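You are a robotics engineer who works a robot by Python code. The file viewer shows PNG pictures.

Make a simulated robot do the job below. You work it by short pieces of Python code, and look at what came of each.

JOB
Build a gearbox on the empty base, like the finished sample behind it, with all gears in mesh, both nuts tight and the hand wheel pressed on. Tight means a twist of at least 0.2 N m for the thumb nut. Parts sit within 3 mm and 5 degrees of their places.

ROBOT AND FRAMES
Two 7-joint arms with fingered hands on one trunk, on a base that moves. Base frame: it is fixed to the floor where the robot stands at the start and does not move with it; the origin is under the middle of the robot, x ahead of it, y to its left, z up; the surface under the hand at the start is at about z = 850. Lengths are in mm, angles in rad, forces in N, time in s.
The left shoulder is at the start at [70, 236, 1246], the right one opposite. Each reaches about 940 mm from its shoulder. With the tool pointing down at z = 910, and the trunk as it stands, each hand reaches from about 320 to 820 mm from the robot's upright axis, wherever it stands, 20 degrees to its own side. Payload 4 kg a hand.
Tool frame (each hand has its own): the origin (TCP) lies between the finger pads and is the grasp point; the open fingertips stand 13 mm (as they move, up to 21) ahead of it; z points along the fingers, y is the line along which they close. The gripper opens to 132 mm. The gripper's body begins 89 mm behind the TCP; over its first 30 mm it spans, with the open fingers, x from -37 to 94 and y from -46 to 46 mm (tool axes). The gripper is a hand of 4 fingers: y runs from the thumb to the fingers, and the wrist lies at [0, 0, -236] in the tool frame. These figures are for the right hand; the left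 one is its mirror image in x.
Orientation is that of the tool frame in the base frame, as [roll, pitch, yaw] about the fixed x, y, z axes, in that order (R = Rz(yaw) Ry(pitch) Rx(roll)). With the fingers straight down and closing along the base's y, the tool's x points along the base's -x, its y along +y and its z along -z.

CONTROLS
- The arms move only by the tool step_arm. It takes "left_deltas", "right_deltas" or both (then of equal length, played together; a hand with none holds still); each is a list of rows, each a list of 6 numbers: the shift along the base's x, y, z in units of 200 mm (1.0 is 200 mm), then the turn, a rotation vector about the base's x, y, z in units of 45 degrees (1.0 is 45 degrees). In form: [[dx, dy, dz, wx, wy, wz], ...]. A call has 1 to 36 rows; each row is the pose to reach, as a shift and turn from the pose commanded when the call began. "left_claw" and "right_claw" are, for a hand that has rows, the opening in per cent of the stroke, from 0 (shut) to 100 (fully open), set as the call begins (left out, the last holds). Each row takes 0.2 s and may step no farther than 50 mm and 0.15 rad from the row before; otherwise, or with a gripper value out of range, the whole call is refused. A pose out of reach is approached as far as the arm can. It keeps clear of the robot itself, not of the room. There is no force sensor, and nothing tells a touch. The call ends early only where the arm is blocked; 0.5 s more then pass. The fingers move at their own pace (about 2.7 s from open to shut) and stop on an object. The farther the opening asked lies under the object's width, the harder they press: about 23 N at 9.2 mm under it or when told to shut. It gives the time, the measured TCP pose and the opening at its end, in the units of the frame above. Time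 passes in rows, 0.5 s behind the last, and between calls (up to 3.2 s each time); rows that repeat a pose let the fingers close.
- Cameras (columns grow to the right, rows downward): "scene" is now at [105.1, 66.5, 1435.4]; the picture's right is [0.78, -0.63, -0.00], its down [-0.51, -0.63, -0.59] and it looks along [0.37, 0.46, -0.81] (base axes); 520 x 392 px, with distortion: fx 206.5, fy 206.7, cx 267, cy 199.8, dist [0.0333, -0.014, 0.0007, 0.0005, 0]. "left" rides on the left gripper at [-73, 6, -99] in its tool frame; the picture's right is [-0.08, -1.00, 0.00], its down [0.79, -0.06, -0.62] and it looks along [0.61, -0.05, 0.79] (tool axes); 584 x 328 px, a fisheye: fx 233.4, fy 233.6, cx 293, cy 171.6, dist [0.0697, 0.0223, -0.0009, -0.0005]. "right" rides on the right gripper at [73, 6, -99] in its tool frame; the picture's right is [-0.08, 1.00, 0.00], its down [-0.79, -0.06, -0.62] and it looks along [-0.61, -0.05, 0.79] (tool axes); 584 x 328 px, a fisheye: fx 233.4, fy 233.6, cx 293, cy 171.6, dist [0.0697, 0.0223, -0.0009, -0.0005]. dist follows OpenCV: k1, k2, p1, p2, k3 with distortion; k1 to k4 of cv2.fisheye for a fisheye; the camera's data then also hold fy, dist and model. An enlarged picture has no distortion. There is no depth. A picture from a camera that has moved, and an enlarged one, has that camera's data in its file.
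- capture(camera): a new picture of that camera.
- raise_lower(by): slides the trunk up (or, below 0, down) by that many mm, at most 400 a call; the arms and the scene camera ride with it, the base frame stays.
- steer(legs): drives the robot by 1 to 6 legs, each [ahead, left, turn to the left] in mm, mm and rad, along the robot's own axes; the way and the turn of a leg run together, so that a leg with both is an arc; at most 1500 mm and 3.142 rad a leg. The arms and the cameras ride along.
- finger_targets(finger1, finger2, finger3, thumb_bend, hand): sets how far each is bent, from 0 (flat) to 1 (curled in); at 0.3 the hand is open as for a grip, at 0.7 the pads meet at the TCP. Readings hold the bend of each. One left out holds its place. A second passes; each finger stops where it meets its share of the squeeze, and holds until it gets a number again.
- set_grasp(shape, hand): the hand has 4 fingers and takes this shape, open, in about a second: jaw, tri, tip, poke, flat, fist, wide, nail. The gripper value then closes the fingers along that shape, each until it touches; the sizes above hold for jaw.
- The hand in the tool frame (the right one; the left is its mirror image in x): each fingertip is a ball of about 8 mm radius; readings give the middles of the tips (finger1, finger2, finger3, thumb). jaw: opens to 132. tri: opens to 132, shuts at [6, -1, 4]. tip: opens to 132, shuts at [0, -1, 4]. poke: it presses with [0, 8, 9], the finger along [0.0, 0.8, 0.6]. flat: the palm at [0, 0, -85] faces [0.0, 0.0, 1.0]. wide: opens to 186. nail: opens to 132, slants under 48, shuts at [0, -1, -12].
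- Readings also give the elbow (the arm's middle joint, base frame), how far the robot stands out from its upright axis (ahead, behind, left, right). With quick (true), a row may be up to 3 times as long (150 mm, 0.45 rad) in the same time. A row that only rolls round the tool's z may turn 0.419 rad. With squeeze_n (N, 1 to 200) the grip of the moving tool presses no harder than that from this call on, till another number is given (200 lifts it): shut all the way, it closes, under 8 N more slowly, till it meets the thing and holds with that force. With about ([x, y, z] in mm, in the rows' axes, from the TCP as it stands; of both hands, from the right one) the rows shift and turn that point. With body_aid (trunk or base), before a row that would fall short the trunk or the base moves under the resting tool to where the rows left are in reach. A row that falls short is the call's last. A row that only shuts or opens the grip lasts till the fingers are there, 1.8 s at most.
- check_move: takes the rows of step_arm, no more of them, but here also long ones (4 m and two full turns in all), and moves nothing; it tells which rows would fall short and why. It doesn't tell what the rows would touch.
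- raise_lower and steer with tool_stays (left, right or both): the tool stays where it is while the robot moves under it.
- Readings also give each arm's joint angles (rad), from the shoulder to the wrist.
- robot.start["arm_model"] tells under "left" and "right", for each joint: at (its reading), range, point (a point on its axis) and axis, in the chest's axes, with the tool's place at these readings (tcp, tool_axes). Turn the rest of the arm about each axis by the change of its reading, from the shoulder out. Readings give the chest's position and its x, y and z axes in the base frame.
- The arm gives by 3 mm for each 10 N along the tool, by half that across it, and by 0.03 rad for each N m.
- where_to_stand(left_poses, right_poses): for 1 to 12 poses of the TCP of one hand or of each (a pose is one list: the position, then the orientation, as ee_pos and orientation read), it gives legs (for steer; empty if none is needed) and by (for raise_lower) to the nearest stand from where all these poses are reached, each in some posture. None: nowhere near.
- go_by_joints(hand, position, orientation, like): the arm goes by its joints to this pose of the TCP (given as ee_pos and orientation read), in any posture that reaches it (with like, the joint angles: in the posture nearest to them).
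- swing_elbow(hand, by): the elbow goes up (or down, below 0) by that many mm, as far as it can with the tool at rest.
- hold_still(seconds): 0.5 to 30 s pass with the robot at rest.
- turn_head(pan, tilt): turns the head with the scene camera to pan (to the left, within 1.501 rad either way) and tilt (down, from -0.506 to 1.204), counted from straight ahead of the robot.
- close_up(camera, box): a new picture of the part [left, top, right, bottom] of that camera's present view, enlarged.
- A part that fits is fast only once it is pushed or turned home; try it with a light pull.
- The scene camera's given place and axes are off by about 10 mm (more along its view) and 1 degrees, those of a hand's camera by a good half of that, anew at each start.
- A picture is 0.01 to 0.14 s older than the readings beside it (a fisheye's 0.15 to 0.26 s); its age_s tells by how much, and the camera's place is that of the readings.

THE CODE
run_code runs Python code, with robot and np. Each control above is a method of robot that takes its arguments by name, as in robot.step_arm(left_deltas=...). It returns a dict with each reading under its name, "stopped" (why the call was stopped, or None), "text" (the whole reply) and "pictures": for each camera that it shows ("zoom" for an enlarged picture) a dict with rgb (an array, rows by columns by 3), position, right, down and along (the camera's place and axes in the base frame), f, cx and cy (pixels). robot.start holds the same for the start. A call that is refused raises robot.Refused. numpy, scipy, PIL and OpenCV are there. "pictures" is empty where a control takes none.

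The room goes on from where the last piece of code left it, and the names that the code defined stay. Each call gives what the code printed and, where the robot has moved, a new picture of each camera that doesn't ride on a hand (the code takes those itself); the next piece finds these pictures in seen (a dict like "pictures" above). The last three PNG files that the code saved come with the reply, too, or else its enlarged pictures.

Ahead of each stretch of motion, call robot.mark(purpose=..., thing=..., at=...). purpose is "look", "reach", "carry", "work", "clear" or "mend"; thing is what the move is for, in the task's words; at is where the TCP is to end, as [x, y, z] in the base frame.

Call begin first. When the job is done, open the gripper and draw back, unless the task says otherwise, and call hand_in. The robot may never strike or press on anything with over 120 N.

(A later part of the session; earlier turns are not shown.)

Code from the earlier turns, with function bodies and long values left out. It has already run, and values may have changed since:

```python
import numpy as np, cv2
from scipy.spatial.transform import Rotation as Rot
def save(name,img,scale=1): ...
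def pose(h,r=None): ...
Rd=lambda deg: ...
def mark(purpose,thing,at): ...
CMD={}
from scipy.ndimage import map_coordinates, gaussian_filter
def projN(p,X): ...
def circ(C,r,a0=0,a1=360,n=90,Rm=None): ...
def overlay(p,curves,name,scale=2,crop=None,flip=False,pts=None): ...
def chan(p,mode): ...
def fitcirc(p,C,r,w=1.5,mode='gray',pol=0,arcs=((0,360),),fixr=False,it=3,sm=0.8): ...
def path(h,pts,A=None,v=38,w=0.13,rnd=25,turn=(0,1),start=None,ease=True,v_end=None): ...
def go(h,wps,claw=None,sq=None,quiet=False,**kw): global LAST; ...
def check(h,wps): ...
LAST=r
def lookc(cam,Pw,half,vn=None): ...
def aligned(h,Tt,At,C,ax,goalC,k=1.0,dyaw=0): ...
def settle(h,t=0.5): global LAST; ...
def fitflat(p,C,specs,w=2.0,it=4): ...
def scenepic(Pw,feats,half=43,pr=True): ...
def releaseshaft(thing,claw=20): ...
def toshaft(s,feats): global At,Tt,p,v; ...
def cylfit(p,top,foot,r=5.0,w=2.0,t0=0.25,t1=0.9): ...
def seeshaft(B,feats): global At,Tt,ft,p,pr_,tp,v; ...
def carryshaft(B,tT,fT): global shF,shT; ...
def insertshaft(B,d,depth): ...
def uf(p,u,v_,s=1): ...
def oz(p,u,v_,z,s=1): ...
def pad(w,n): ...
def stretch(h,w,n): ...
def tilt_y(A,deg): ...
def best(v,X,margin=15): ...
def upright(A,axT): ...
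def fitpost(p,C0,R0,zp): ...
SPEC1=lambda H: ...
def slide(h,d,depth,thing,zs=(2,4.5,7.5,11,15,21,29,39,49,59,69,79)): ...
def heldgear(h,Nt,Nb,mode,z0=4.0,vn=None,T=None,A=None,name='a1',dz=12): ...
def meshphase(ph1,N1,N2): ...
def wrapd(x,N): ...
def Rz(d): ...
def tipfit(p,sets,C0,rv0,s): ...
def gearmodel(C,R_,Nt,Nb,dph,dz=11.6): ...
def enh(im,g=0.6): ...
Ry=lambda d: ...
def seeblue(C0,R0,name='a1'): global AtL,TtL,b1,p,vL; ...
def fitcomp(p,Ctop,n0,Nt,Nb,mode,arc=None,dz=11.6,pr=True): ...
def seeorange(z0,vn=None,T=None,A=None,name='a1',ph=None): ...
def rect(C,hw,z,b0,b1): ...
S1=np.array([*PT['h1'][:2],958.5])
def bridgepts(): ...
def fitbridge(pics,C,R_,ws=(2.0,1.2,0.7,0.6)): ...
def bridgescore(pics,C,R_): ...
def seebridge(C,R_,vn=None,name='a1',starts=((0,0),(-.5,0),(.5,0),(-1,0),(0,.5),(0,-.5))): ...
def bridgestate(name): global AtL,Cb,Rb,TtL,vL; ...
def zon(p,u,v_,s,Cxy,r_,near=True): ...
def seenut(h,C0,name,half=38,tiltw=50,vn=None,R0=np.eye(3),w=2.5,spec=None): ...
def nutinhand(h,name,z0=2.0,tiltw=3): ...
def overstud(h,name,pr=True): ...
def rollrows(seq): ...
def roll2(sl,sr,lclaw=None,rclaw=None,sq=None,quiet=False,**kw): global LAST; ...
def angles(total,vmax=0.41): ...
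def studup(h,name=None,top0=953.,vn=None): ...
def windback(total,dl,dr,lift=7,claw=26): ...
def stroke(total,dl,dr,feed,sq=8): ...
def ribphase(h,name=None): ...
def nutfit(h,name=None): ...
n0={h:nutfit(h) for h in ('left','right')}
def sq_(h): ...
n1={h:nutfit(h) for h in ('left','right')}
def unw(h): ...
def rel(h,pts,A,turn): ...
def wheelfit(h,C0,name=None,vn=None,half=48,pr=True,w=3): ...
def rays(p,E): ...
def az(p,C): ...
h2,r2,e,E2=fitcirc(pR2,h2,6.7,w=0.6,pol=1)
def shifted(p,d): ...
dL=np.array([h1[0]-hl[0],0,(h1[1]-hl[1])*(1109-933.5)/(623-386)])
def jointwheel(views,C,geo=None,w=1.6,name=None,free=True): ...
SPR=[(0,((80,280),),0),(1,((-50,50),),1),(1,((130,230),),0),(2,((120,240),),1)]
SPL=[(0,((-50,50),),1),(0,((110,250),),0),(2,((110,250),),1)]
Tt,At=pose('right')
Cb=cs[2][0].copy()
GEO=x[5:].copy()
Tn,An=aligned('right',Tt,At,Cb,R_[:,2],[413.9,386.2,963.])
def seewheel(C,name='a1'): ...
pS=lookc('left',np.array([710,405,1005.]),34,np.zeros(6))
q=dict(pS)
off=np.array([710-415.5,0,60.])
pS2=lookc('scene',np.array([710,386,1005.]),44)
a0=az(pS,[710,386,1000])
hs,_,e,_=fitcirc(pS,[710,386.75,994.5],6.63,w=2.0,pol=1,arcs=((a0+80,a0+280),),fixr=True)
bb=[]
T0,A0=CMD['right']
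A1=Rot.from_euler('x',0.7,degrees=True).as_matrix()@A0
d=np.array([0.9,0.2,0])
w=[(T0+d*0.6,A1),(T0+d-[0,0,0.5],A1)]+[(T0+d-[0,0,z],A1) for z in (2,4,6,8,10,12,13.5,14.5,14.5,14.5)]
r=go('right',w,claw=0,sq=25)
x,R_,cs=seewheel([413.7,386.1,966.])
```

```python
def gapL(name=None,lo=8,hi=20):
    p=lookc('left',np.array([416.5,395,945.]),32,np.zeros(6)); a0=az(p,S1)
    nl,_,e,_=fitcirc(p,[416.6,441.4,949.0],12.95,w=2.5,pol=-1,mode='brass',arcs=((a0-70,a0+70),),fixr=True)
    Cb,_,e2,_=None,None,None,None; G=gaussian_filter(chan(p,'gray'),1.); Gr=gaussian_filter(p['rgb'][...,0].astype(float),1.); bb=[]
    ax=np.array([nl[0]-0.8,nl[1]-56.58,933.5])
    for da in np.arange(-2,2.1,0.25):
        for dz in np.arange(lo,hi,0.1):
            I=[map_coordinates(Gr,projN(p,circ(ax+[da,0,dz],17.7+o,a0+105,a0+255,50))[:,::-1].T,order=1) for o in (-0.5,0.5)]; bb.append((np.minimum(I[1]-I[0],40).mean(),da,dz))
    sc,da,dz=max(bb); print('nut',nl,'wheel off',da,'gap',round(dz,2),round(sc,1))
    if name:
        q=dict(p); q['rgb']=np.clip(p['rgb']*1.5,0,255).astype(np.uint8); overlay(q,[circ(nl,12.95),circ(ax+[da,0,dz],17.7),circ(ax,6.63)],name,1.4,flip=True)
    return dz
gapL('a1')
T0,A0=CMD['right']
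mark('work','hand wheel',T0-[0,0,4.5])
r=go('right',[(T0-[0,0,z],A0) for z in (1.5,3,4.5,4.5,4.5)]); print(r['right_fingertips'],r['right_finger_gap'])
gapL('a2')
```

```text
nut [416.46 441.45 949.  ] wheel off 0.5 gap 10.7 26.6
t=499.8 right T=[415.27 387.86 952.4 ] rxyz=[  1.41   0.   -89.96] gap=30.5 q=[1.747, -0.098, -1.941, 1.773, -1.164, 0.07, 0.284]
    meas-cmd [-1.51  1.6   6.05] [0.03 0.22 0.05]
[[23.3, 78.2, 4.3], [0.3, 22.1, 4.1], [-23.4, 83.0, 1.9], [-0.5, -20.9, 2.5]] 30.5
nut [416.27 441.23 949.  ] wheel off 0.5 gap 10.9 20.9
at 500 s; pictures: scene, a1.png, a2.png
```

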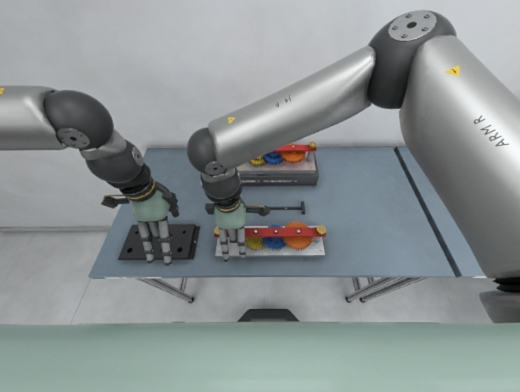

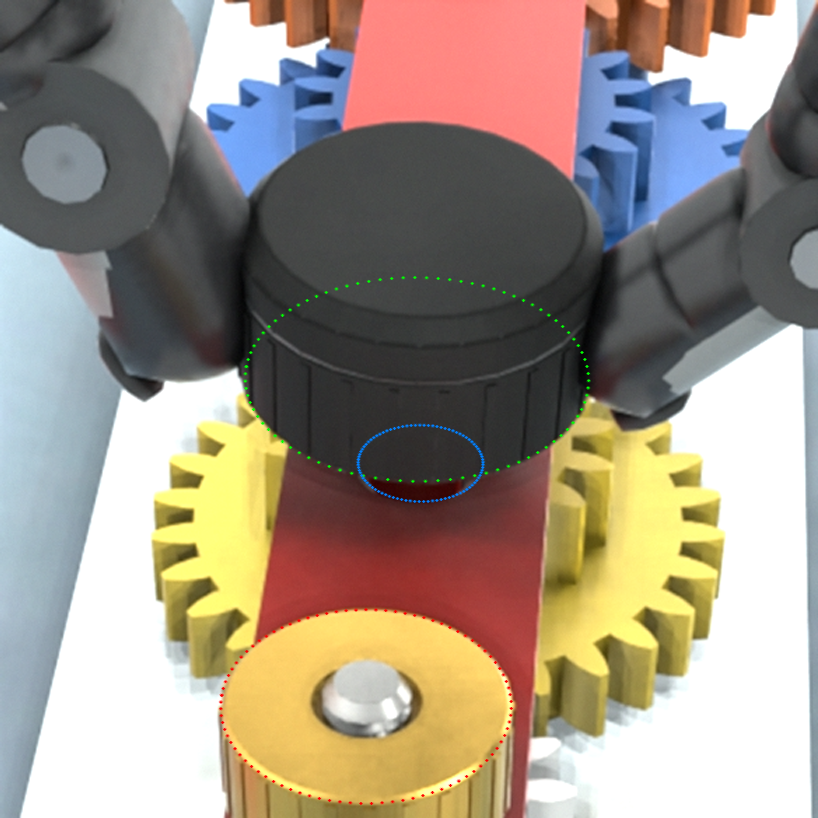

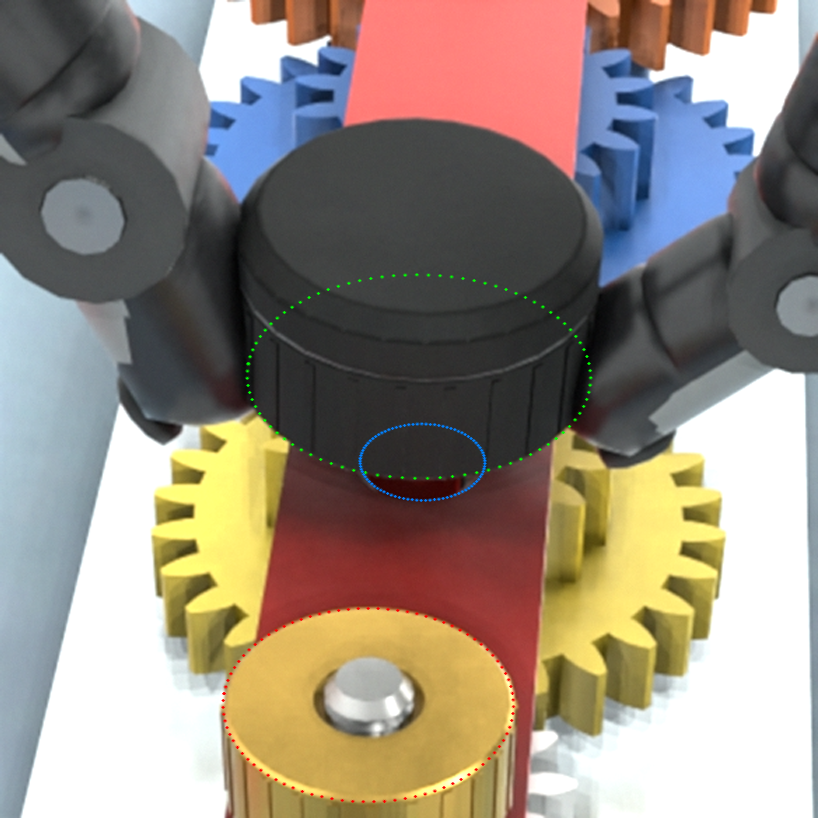

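```python
T_,A_=pose('right')
pR2=lookc('right',np.array([415.5,334.23,933.5]),36); h2_,r2_,e,_=fitcirc(pR2,[414.3,334.2,933.5],6.6,w=1.6,pol=1); h2_,r2_,e,_=fitcirc(pR2,h2_,r2_,w=0.6,pol=1)
ztrue=T_[2]+(6.627/r2_-1)*(T_[2]+99-933.5); print(h2_,r2_,e,'true z',ztrue,'give',ztrue-0.3-CMD['right'][0][2])
Ppin=np.array([404,388,885.])
b4=dict(L=lookc('left',Ppin,28,np.zeros(6)),S=lookc('scene',Ppin,44))
save('a1',np.hstack([cv2.resize(b4['L']['rgb'][::-1,::-1],(584,584)),cv2.resize(b4['S']['rgb'],(775,584))]))
```

```text
[413.65 335.   933.5 ] 6.691206534405843 0.015431252535174522 true z 951.2686718355613 give 4.61686105351373
at 500 s; pictures: a1.png
```

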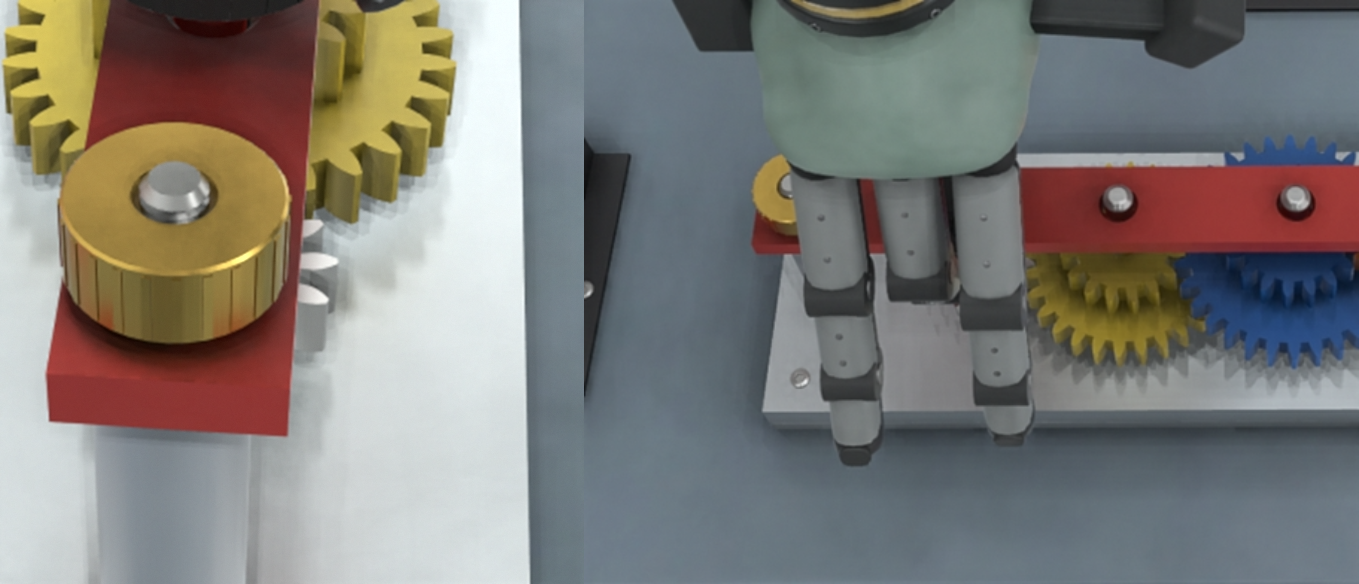

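```python
print('loaded',LAST['chest position'],LAST['chest axes'],LAST['left_ee_pos'])
T0,A0=CMD['right']; mark('work','hand wheel',T0+[0,0,8.5])
r=go('right',[(T0+[0,0,z],A0) for z in (2.5,5,7,8.5,8.5,8.5)]); print(r['right_fingertips'],r['right_finger_gap'])
print('pulled',LAST['chest position'],LAST['chest axes'],LAST['left_ee_pos'])
gapL('a2')
af=lookc('left',Ppin,28,np.zeros(6))
save('a1',np.hstack([b4['L']['rgb'][::-1,::-1],af['rgb'][::-1,::-1]]),1.2)
```

```text
loaded [-103.5, 284.8, 1328.4] [[0.9091, 0.4166, -0.0025], [-0.4166, 0.9091, -0.0015], [0.0017, 0.0024, 1.0]] [137.3, 668.9, 1010.0]
t=501.1 right T=[415.85 386.49 956.3 ] rxyz=[  1.41  -0.11 -89.96] gap=29.9 q=[1.754, -0.091, -1.932, 1.784, -1.171, 0.073, 0.288]
    meas-cmd [-0.93  0.23  1.45] [-0.08  0.22  0.05]
[[23.3, 78.2, 4.3], [0.3, 22.1, 4.1], [-23.4, 83.0, 1.9], [-0.5, -20.9, 2.5]] 29.9
pulled [-102.2, 285.8, 1326.6] [[0.9091, 0.4165, -0.0032], [-0.4166, 0.9091, -0.0017], [0.0022, 0.0029, 1.0]] [137.5, 669.1, 1010.2]
nut [416.21 441.59 949.  ] wheel off 0.0 gap 14.8 32.1
at 501 s; pictures: scene, a2.png, a1.png
```

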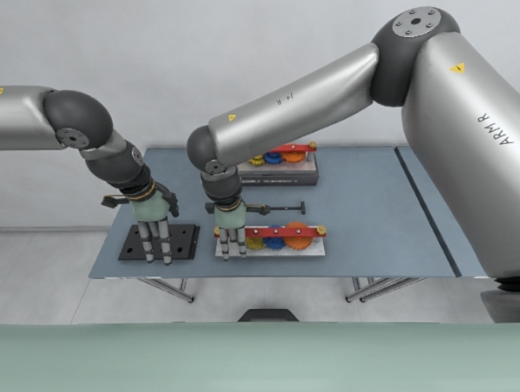

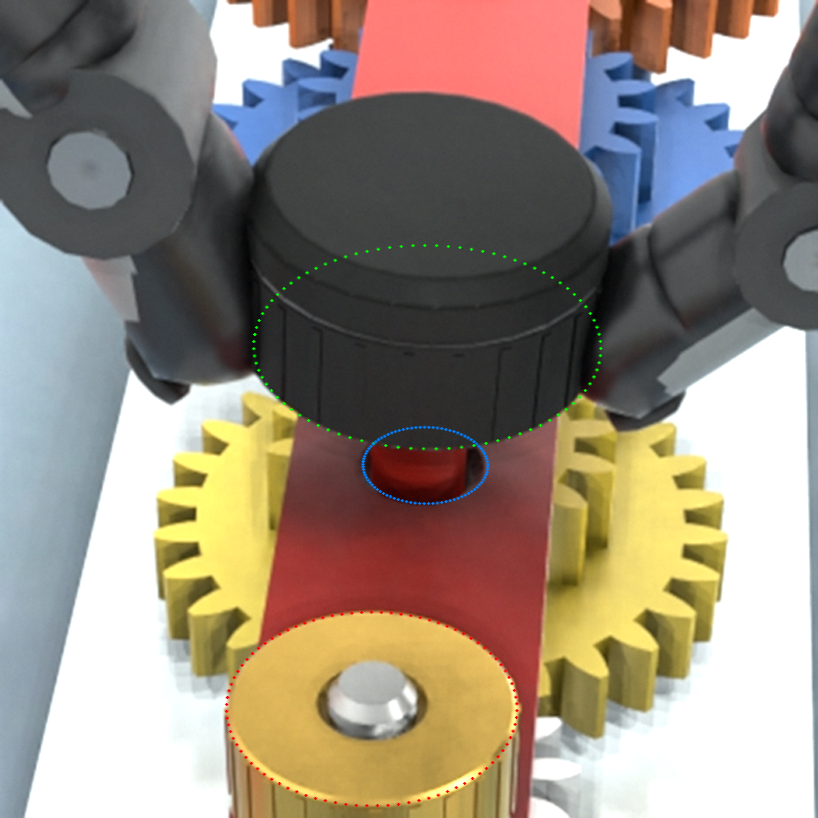

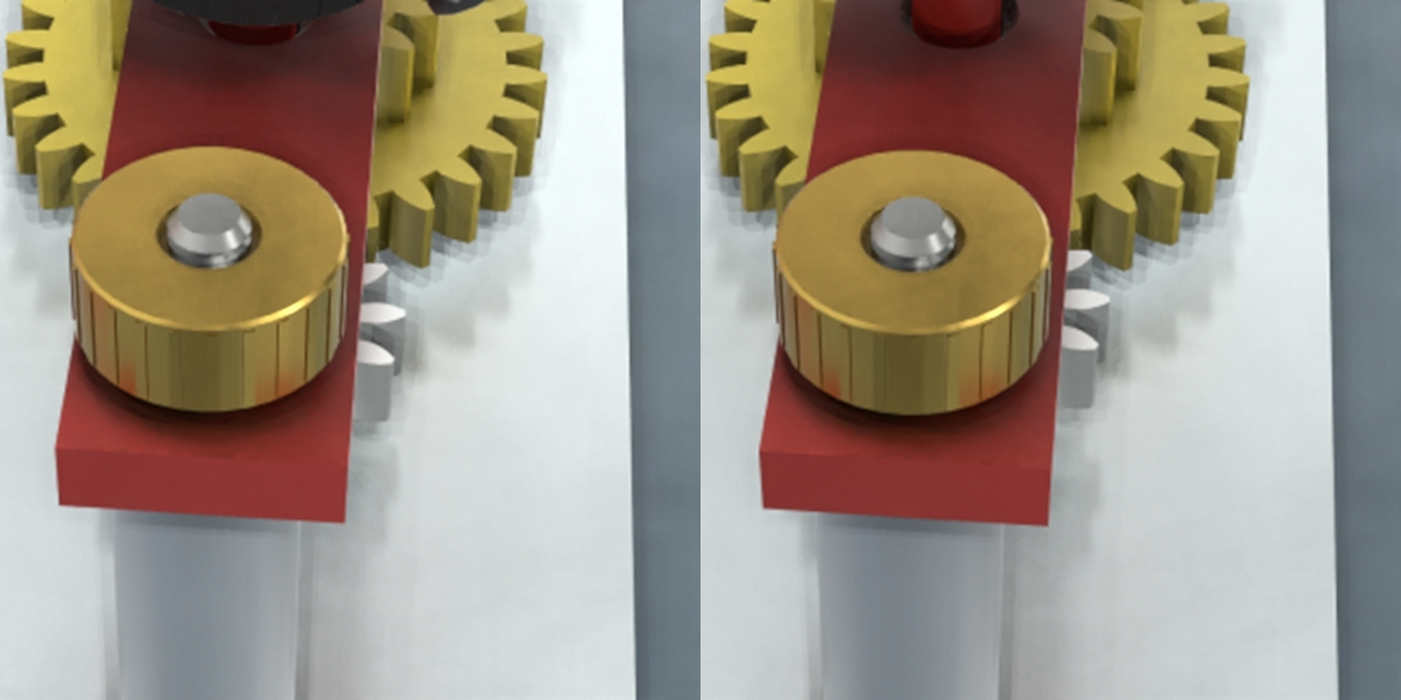

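```python
T0,A0=CMD['right']; mark('work','hand wheel',T0-[0,0,3])
r=go('right',[(T0+[0,0.4,-z],A0) for z in (2,4,5.5,6.5,6.5)]); print(r['right_fingertips'],r['right_finger_gap'])
gapL('a2')
af=lookc('left',Ppin,28,np.zeros(6))
save('a1',np.hstack([b4['L']['rgb'][::-1,::-1],af['rgb'][::-1,::-1]]),1.2)
def ribs_far(h,C0,name,half=28):
    p=lookc(h,np.array(C0)-[0,0,4],half,np.zeros(6)); a0=az(p,C0)
    C,e=fitflat(p,C0,[(-0.3,12.95,((-60,60),),'brass',-1),(-9.8,13.1,((130,230),),'brass',-1)],w=2.5)
    G=gaussian_filter(chan(p,'gray'),0.6); th=np.radians(np.linspace(round(a0)+180-55,round(a0)+180+55,881)); zs=np.linspace(0.5,-10,120)
    U=np.array([map_coordinates(G,projN(p,C+np.c_[13.1*np.cos(th),13.1*np.sin(th),np.full_like(th,z_)])[:,::-1].T,order=1) for z_ in zs])
    im=np.dstack([np.clip(U*1.5,0,255)]*3).astype(np.uint8).copy(); return dict(th=th,U=U,C=C,p=p)
def ribplot(ns,phase,name):
    rows=[]
    for n_ in ns:
        U=cv2.resize(n_['U'],(900,120)); im=np.dstack([np.clip(U*160/np.percentile(U,70),0,255)]*3).astype(np.uint8).copy(); t=np.degrees(n_['th'])
        for a in np.arange(phase-720,720,15):
            if t[0]<a<t[-1]: u=int((a-t[0])/(t[-1]-t[0])*899); cv2.line(im,(u,30),(u,50),(255,0,0),1)
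        rows.append(im)
    save(name,np.vstack(rows),1.2)
nL=ribs_far('left',[416.3,441.5,949.3],None); ribplot([n0['left'],n1['left'],nL],5.9,'a3')
```

```text
t=502.2 right T=[415.48 388.09 952.9 ] rxyz=[  1.52   0.   -89.85] gap=29.9 q=[1.745, -0.096, -1.939, 1.777, -1.168, 0.066, 0.284]
    meas-cmd [-1.3   1.43  4.55] [0.03 0.11 0.17]
[[23.3, 78.2, 4.3], [0.3, 22.1, 4.1], [-23.4, 83.0, 1.9], [-0.5, -20.9, 2.5]] 29.9
nut [416.38 441.86 949.  ] wheel off 0.25 gap 11.2 22.2
at 502 s; pictures: scene, a2.png, a1.png, a3.png
```

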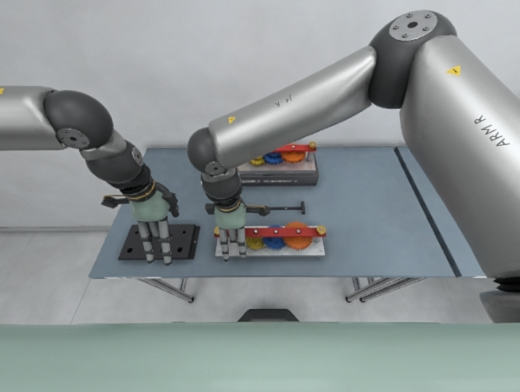

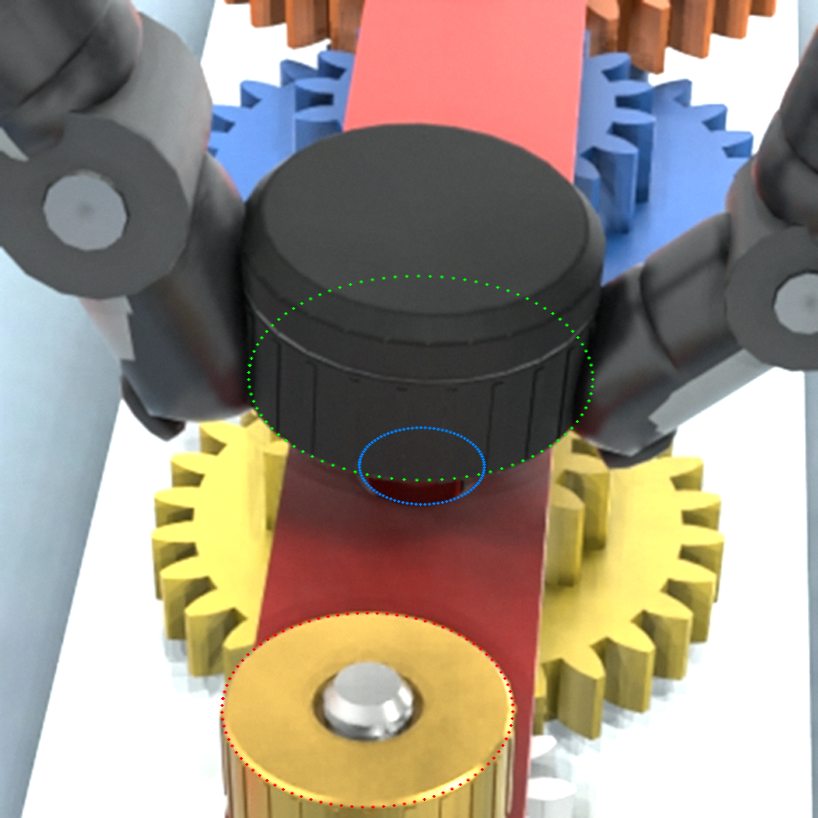

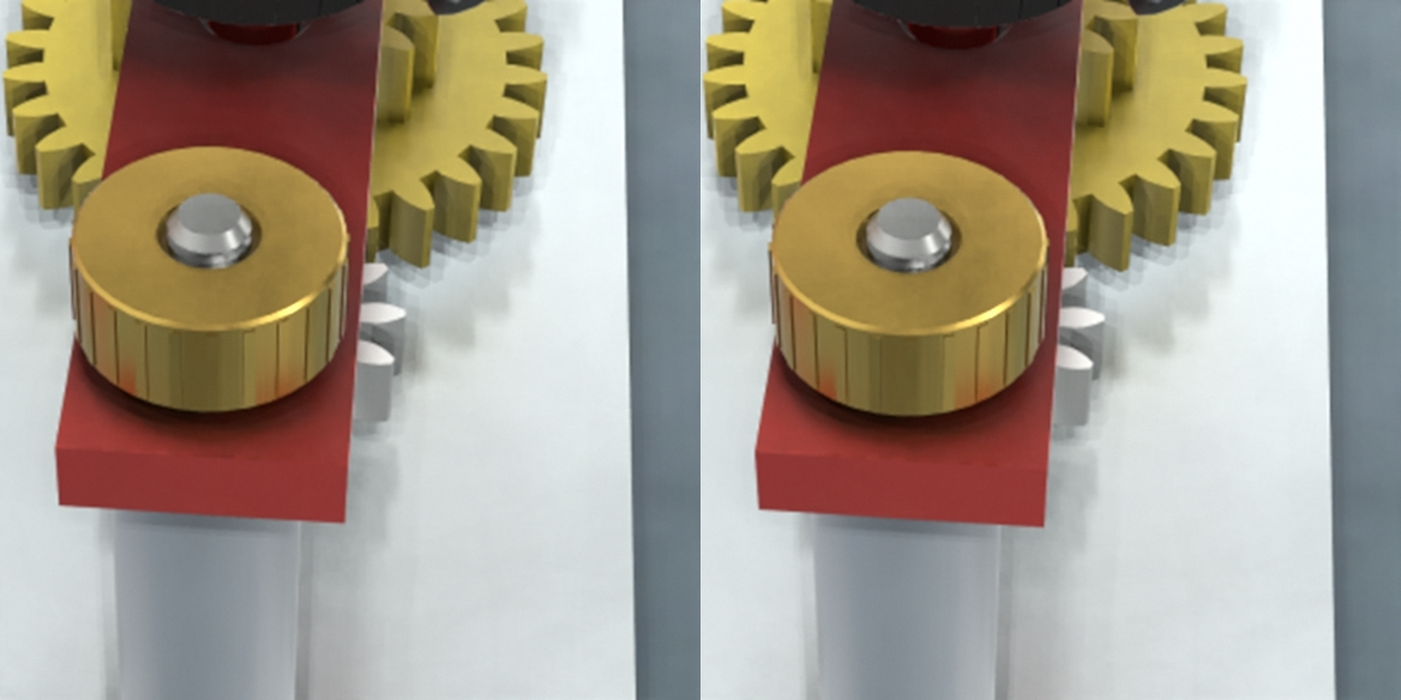

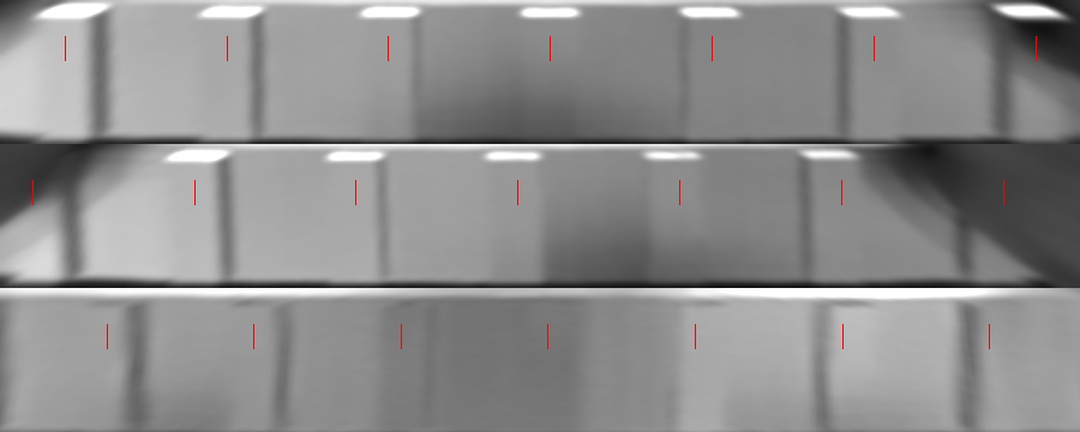

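```python
T0,A0=CMD['right']; g=np.array([405,40,1015.])
mark('clear','hand wheel',g)
pre=[(T0+[0,0,z],A0) for z in (1.5,3.5,8)]
w=pre+path('right',[T0+[0,0,62],g],Rd(-90),v=40,rnd=30,turn=(0.2,1),start=pre[-1])
print(len(w),check('right',w))
r=go('right',w,claw=55)
settle('right')
gapL('a1')
nR=ribs_far('right',[415.5,141.8,949.3],None); ribplot([n0['right'],n1['right'],nR],5.9,'a2')
p=lookc('scene',np.array([560,292,930.]),75); save('a3',p['rgb'],2)
```

```text
15 every row is in reach
right fingertips at the last pose, as now bent (base frame): [[289.0, 153.0, 1012.0], [330.0, 197.0, 1012.0], [265.0, 192.0, 1014.0], [369.0, 215.0, 1014.0]]
t=506.3 right T=[ 404.4   41.4 1016.5] rxyz=[ -0.03   0.11 -89.9 ] gap=70.1 q=[2.021, 0.979, -2.098, 2.356, -1.293, 0.068, -0.253]
    meas-cmd [-0.6  1.4  1.5] [0.11 0.03 0.1 ]
t=506.8 right T=[ 404.44   41.49 1016.5 ] rxyz=[ -0.03   0.11 -89.9 ] gap=70.1 q=[2.019, 0.979, -2.098, 2.356, -1.293, 0.068, -0.253]
    meas-cmd [-0.56  1.49  1.5 ]
nut [415.56 443.27 949.  ] wheel off 0.0 gap 11.0 28.3
at 507 s; pictures: scene, a1.png, a2.png, a3.png
```

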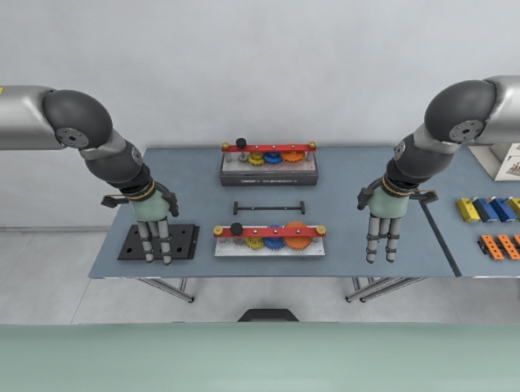

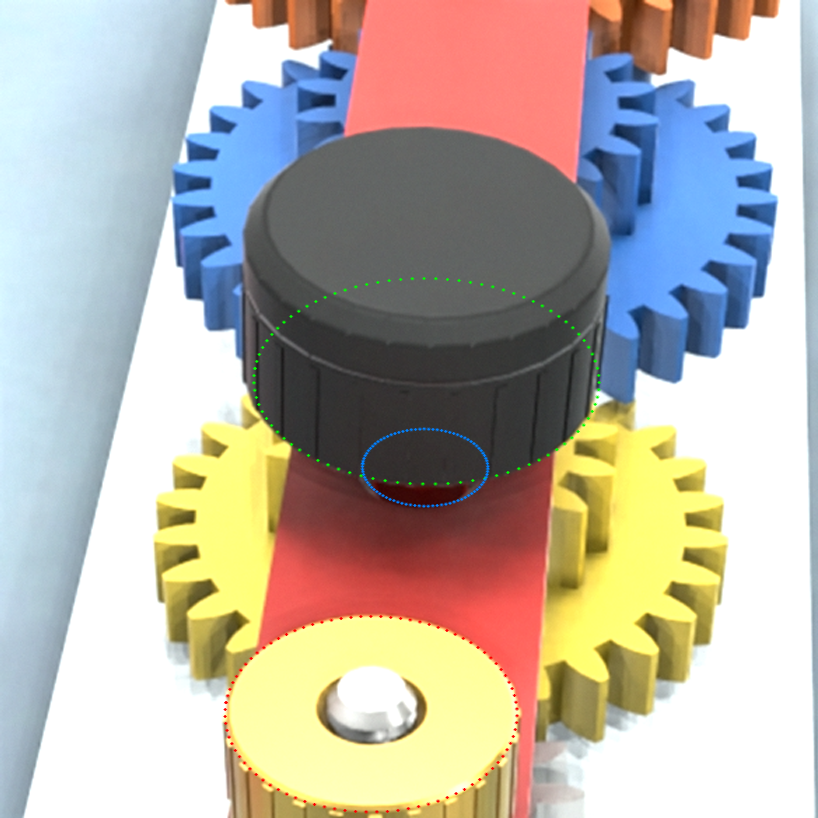

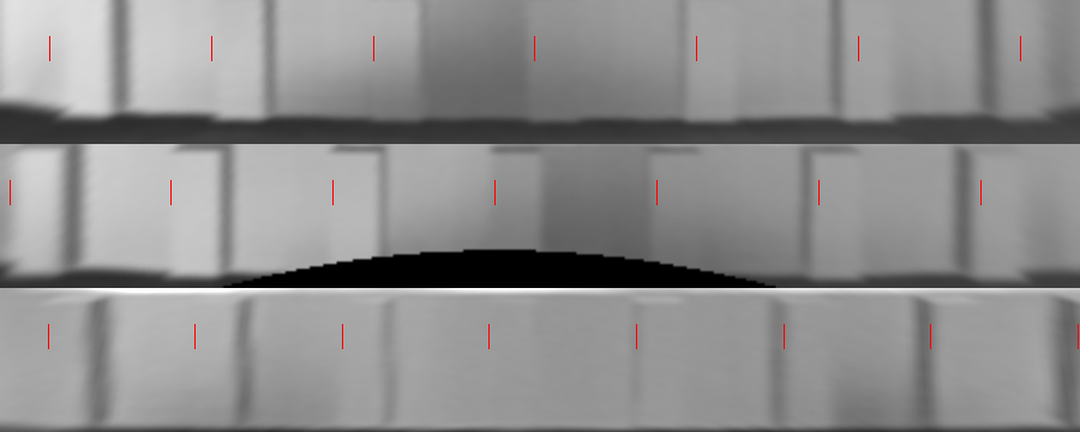

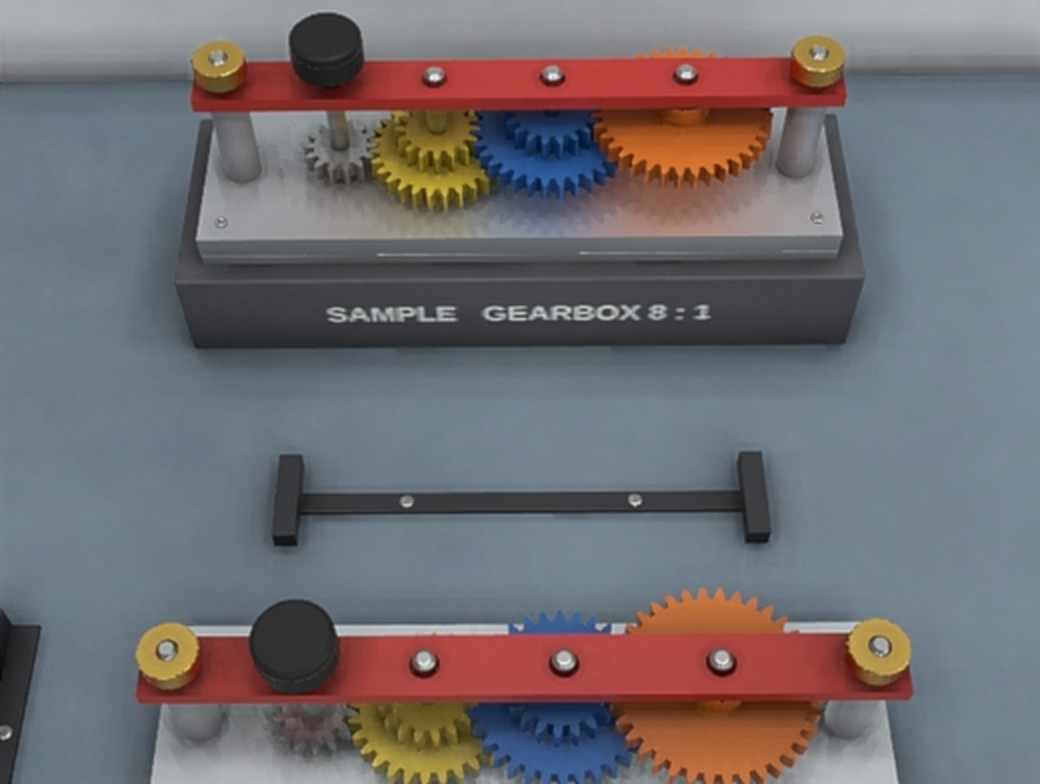

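```python
pa=lookc('scene',np.array([405,335,895.]),44); pb=lookc('scene',np.array([405,235,900.]),44)
save('a1',np.hstack([pa['rgb'],pb['rgb']]),1.4)
pr_=lookc('right',np.array([415.5,180,925.]),55,np.zeros(6)); ps_=lookc('right',np.array([710,175,985.]),40,np.zeros(6))
save('a2',np.hstack([np.clip(q['rgb'][::-1,::-1]*1.3,0,255).astype(np.uint8) for q in (pr_,ps_)]),1.2)
pl_=lookc('left',np.array([415.5,400,915.]),55,np.zeros(6)); pm=lookc('left',np.array([710,400,975.]),45,np.zeros(6))
save('a3',np.hstack([q['rgb'][::-1,::-1] for q in (pl_,pm)]),1.2)
```

```text
at 507 s; pictures: a1.png, a2.png, a3.png
```

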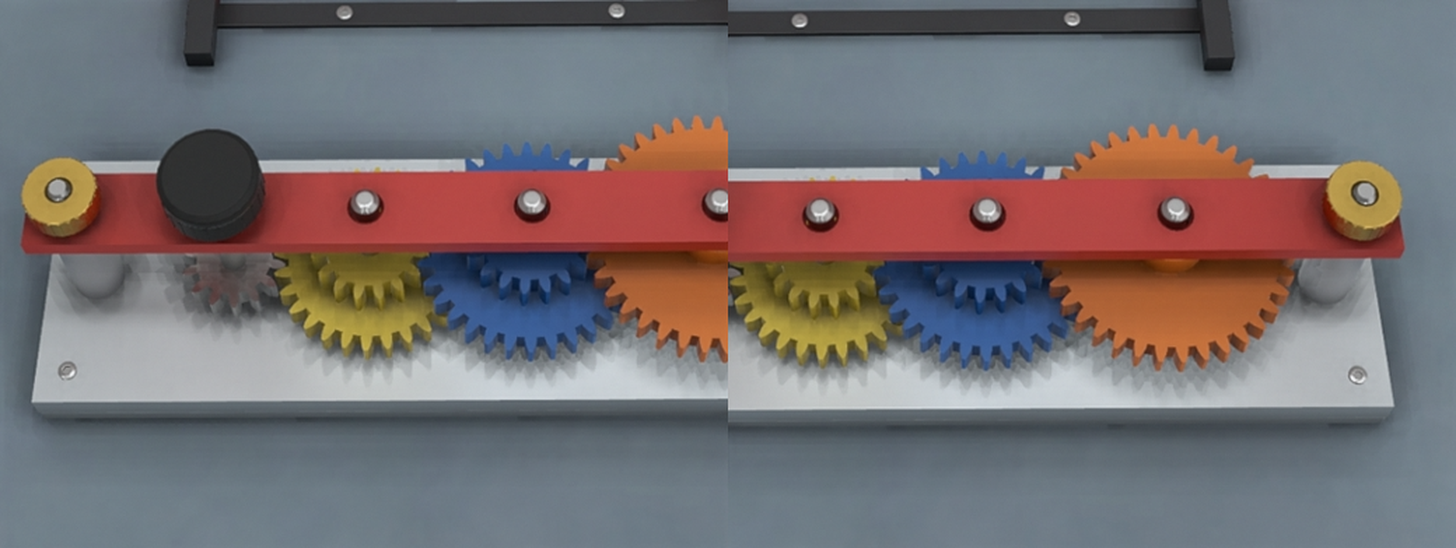

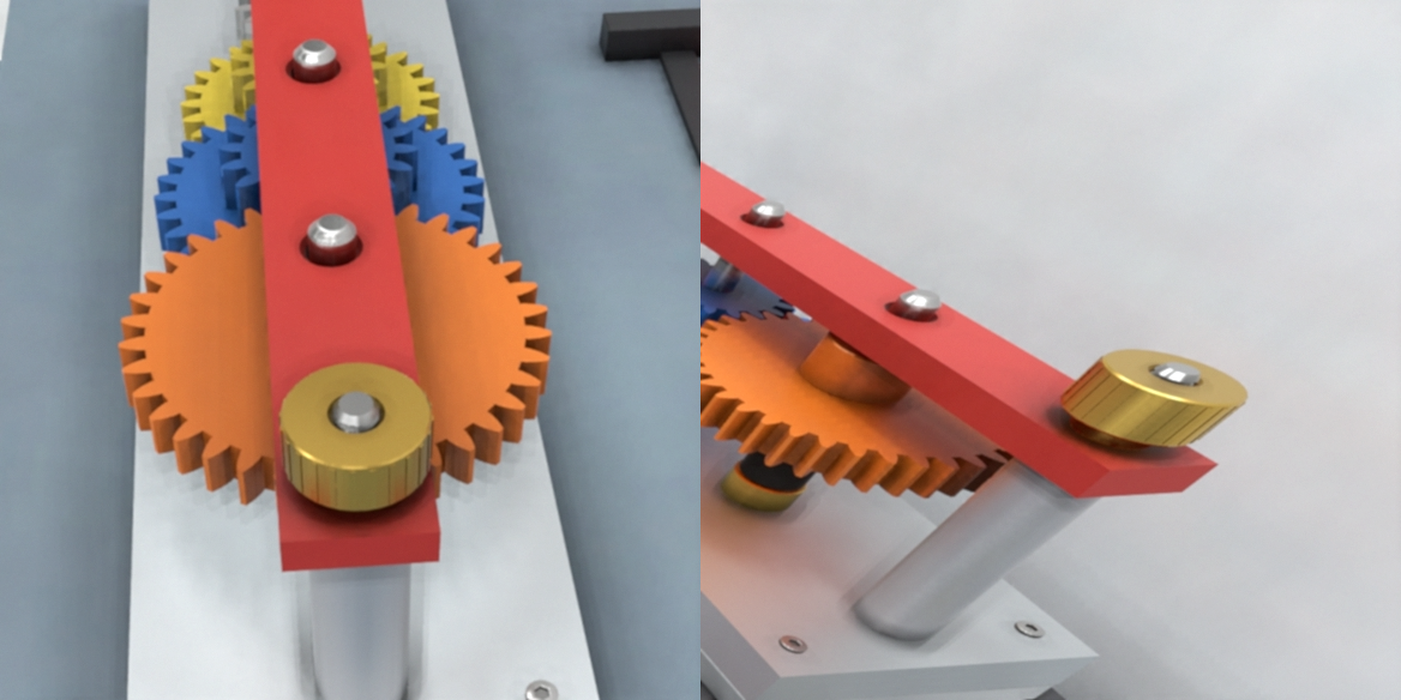

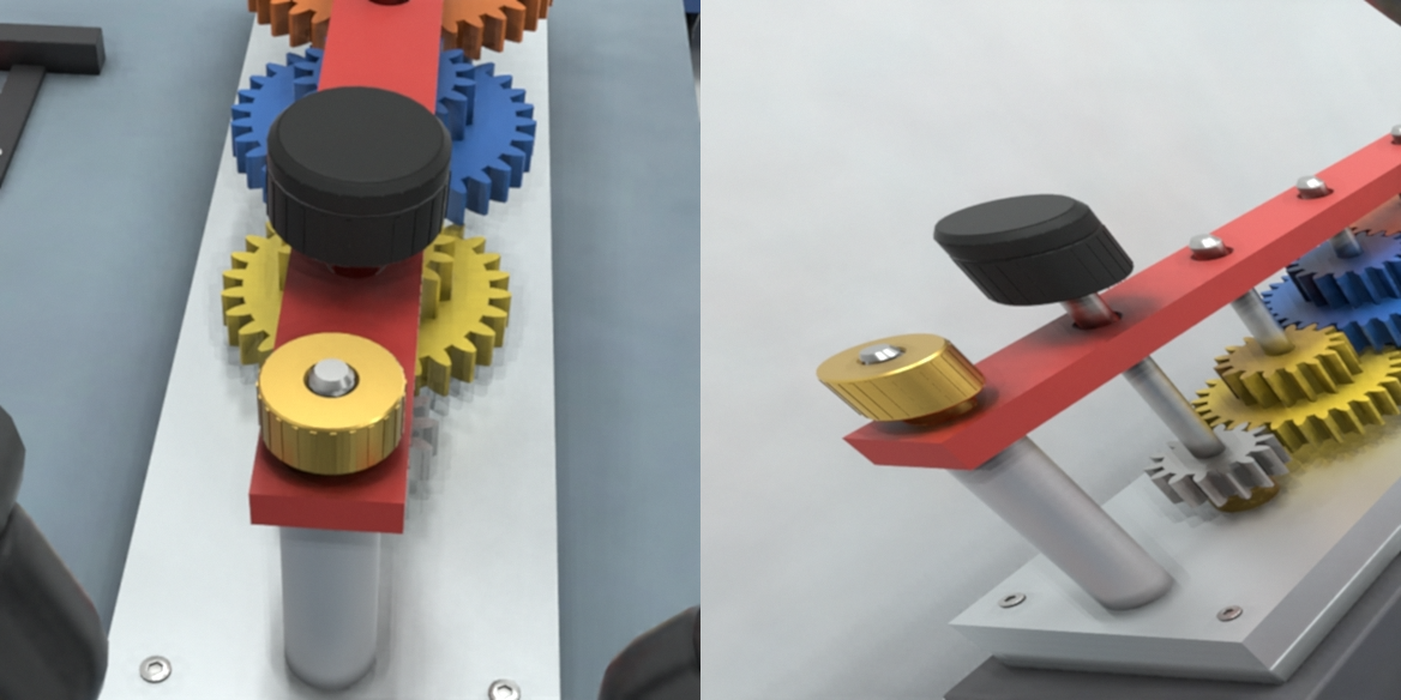

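Request:
hand_in()

```text
Handed in.
```

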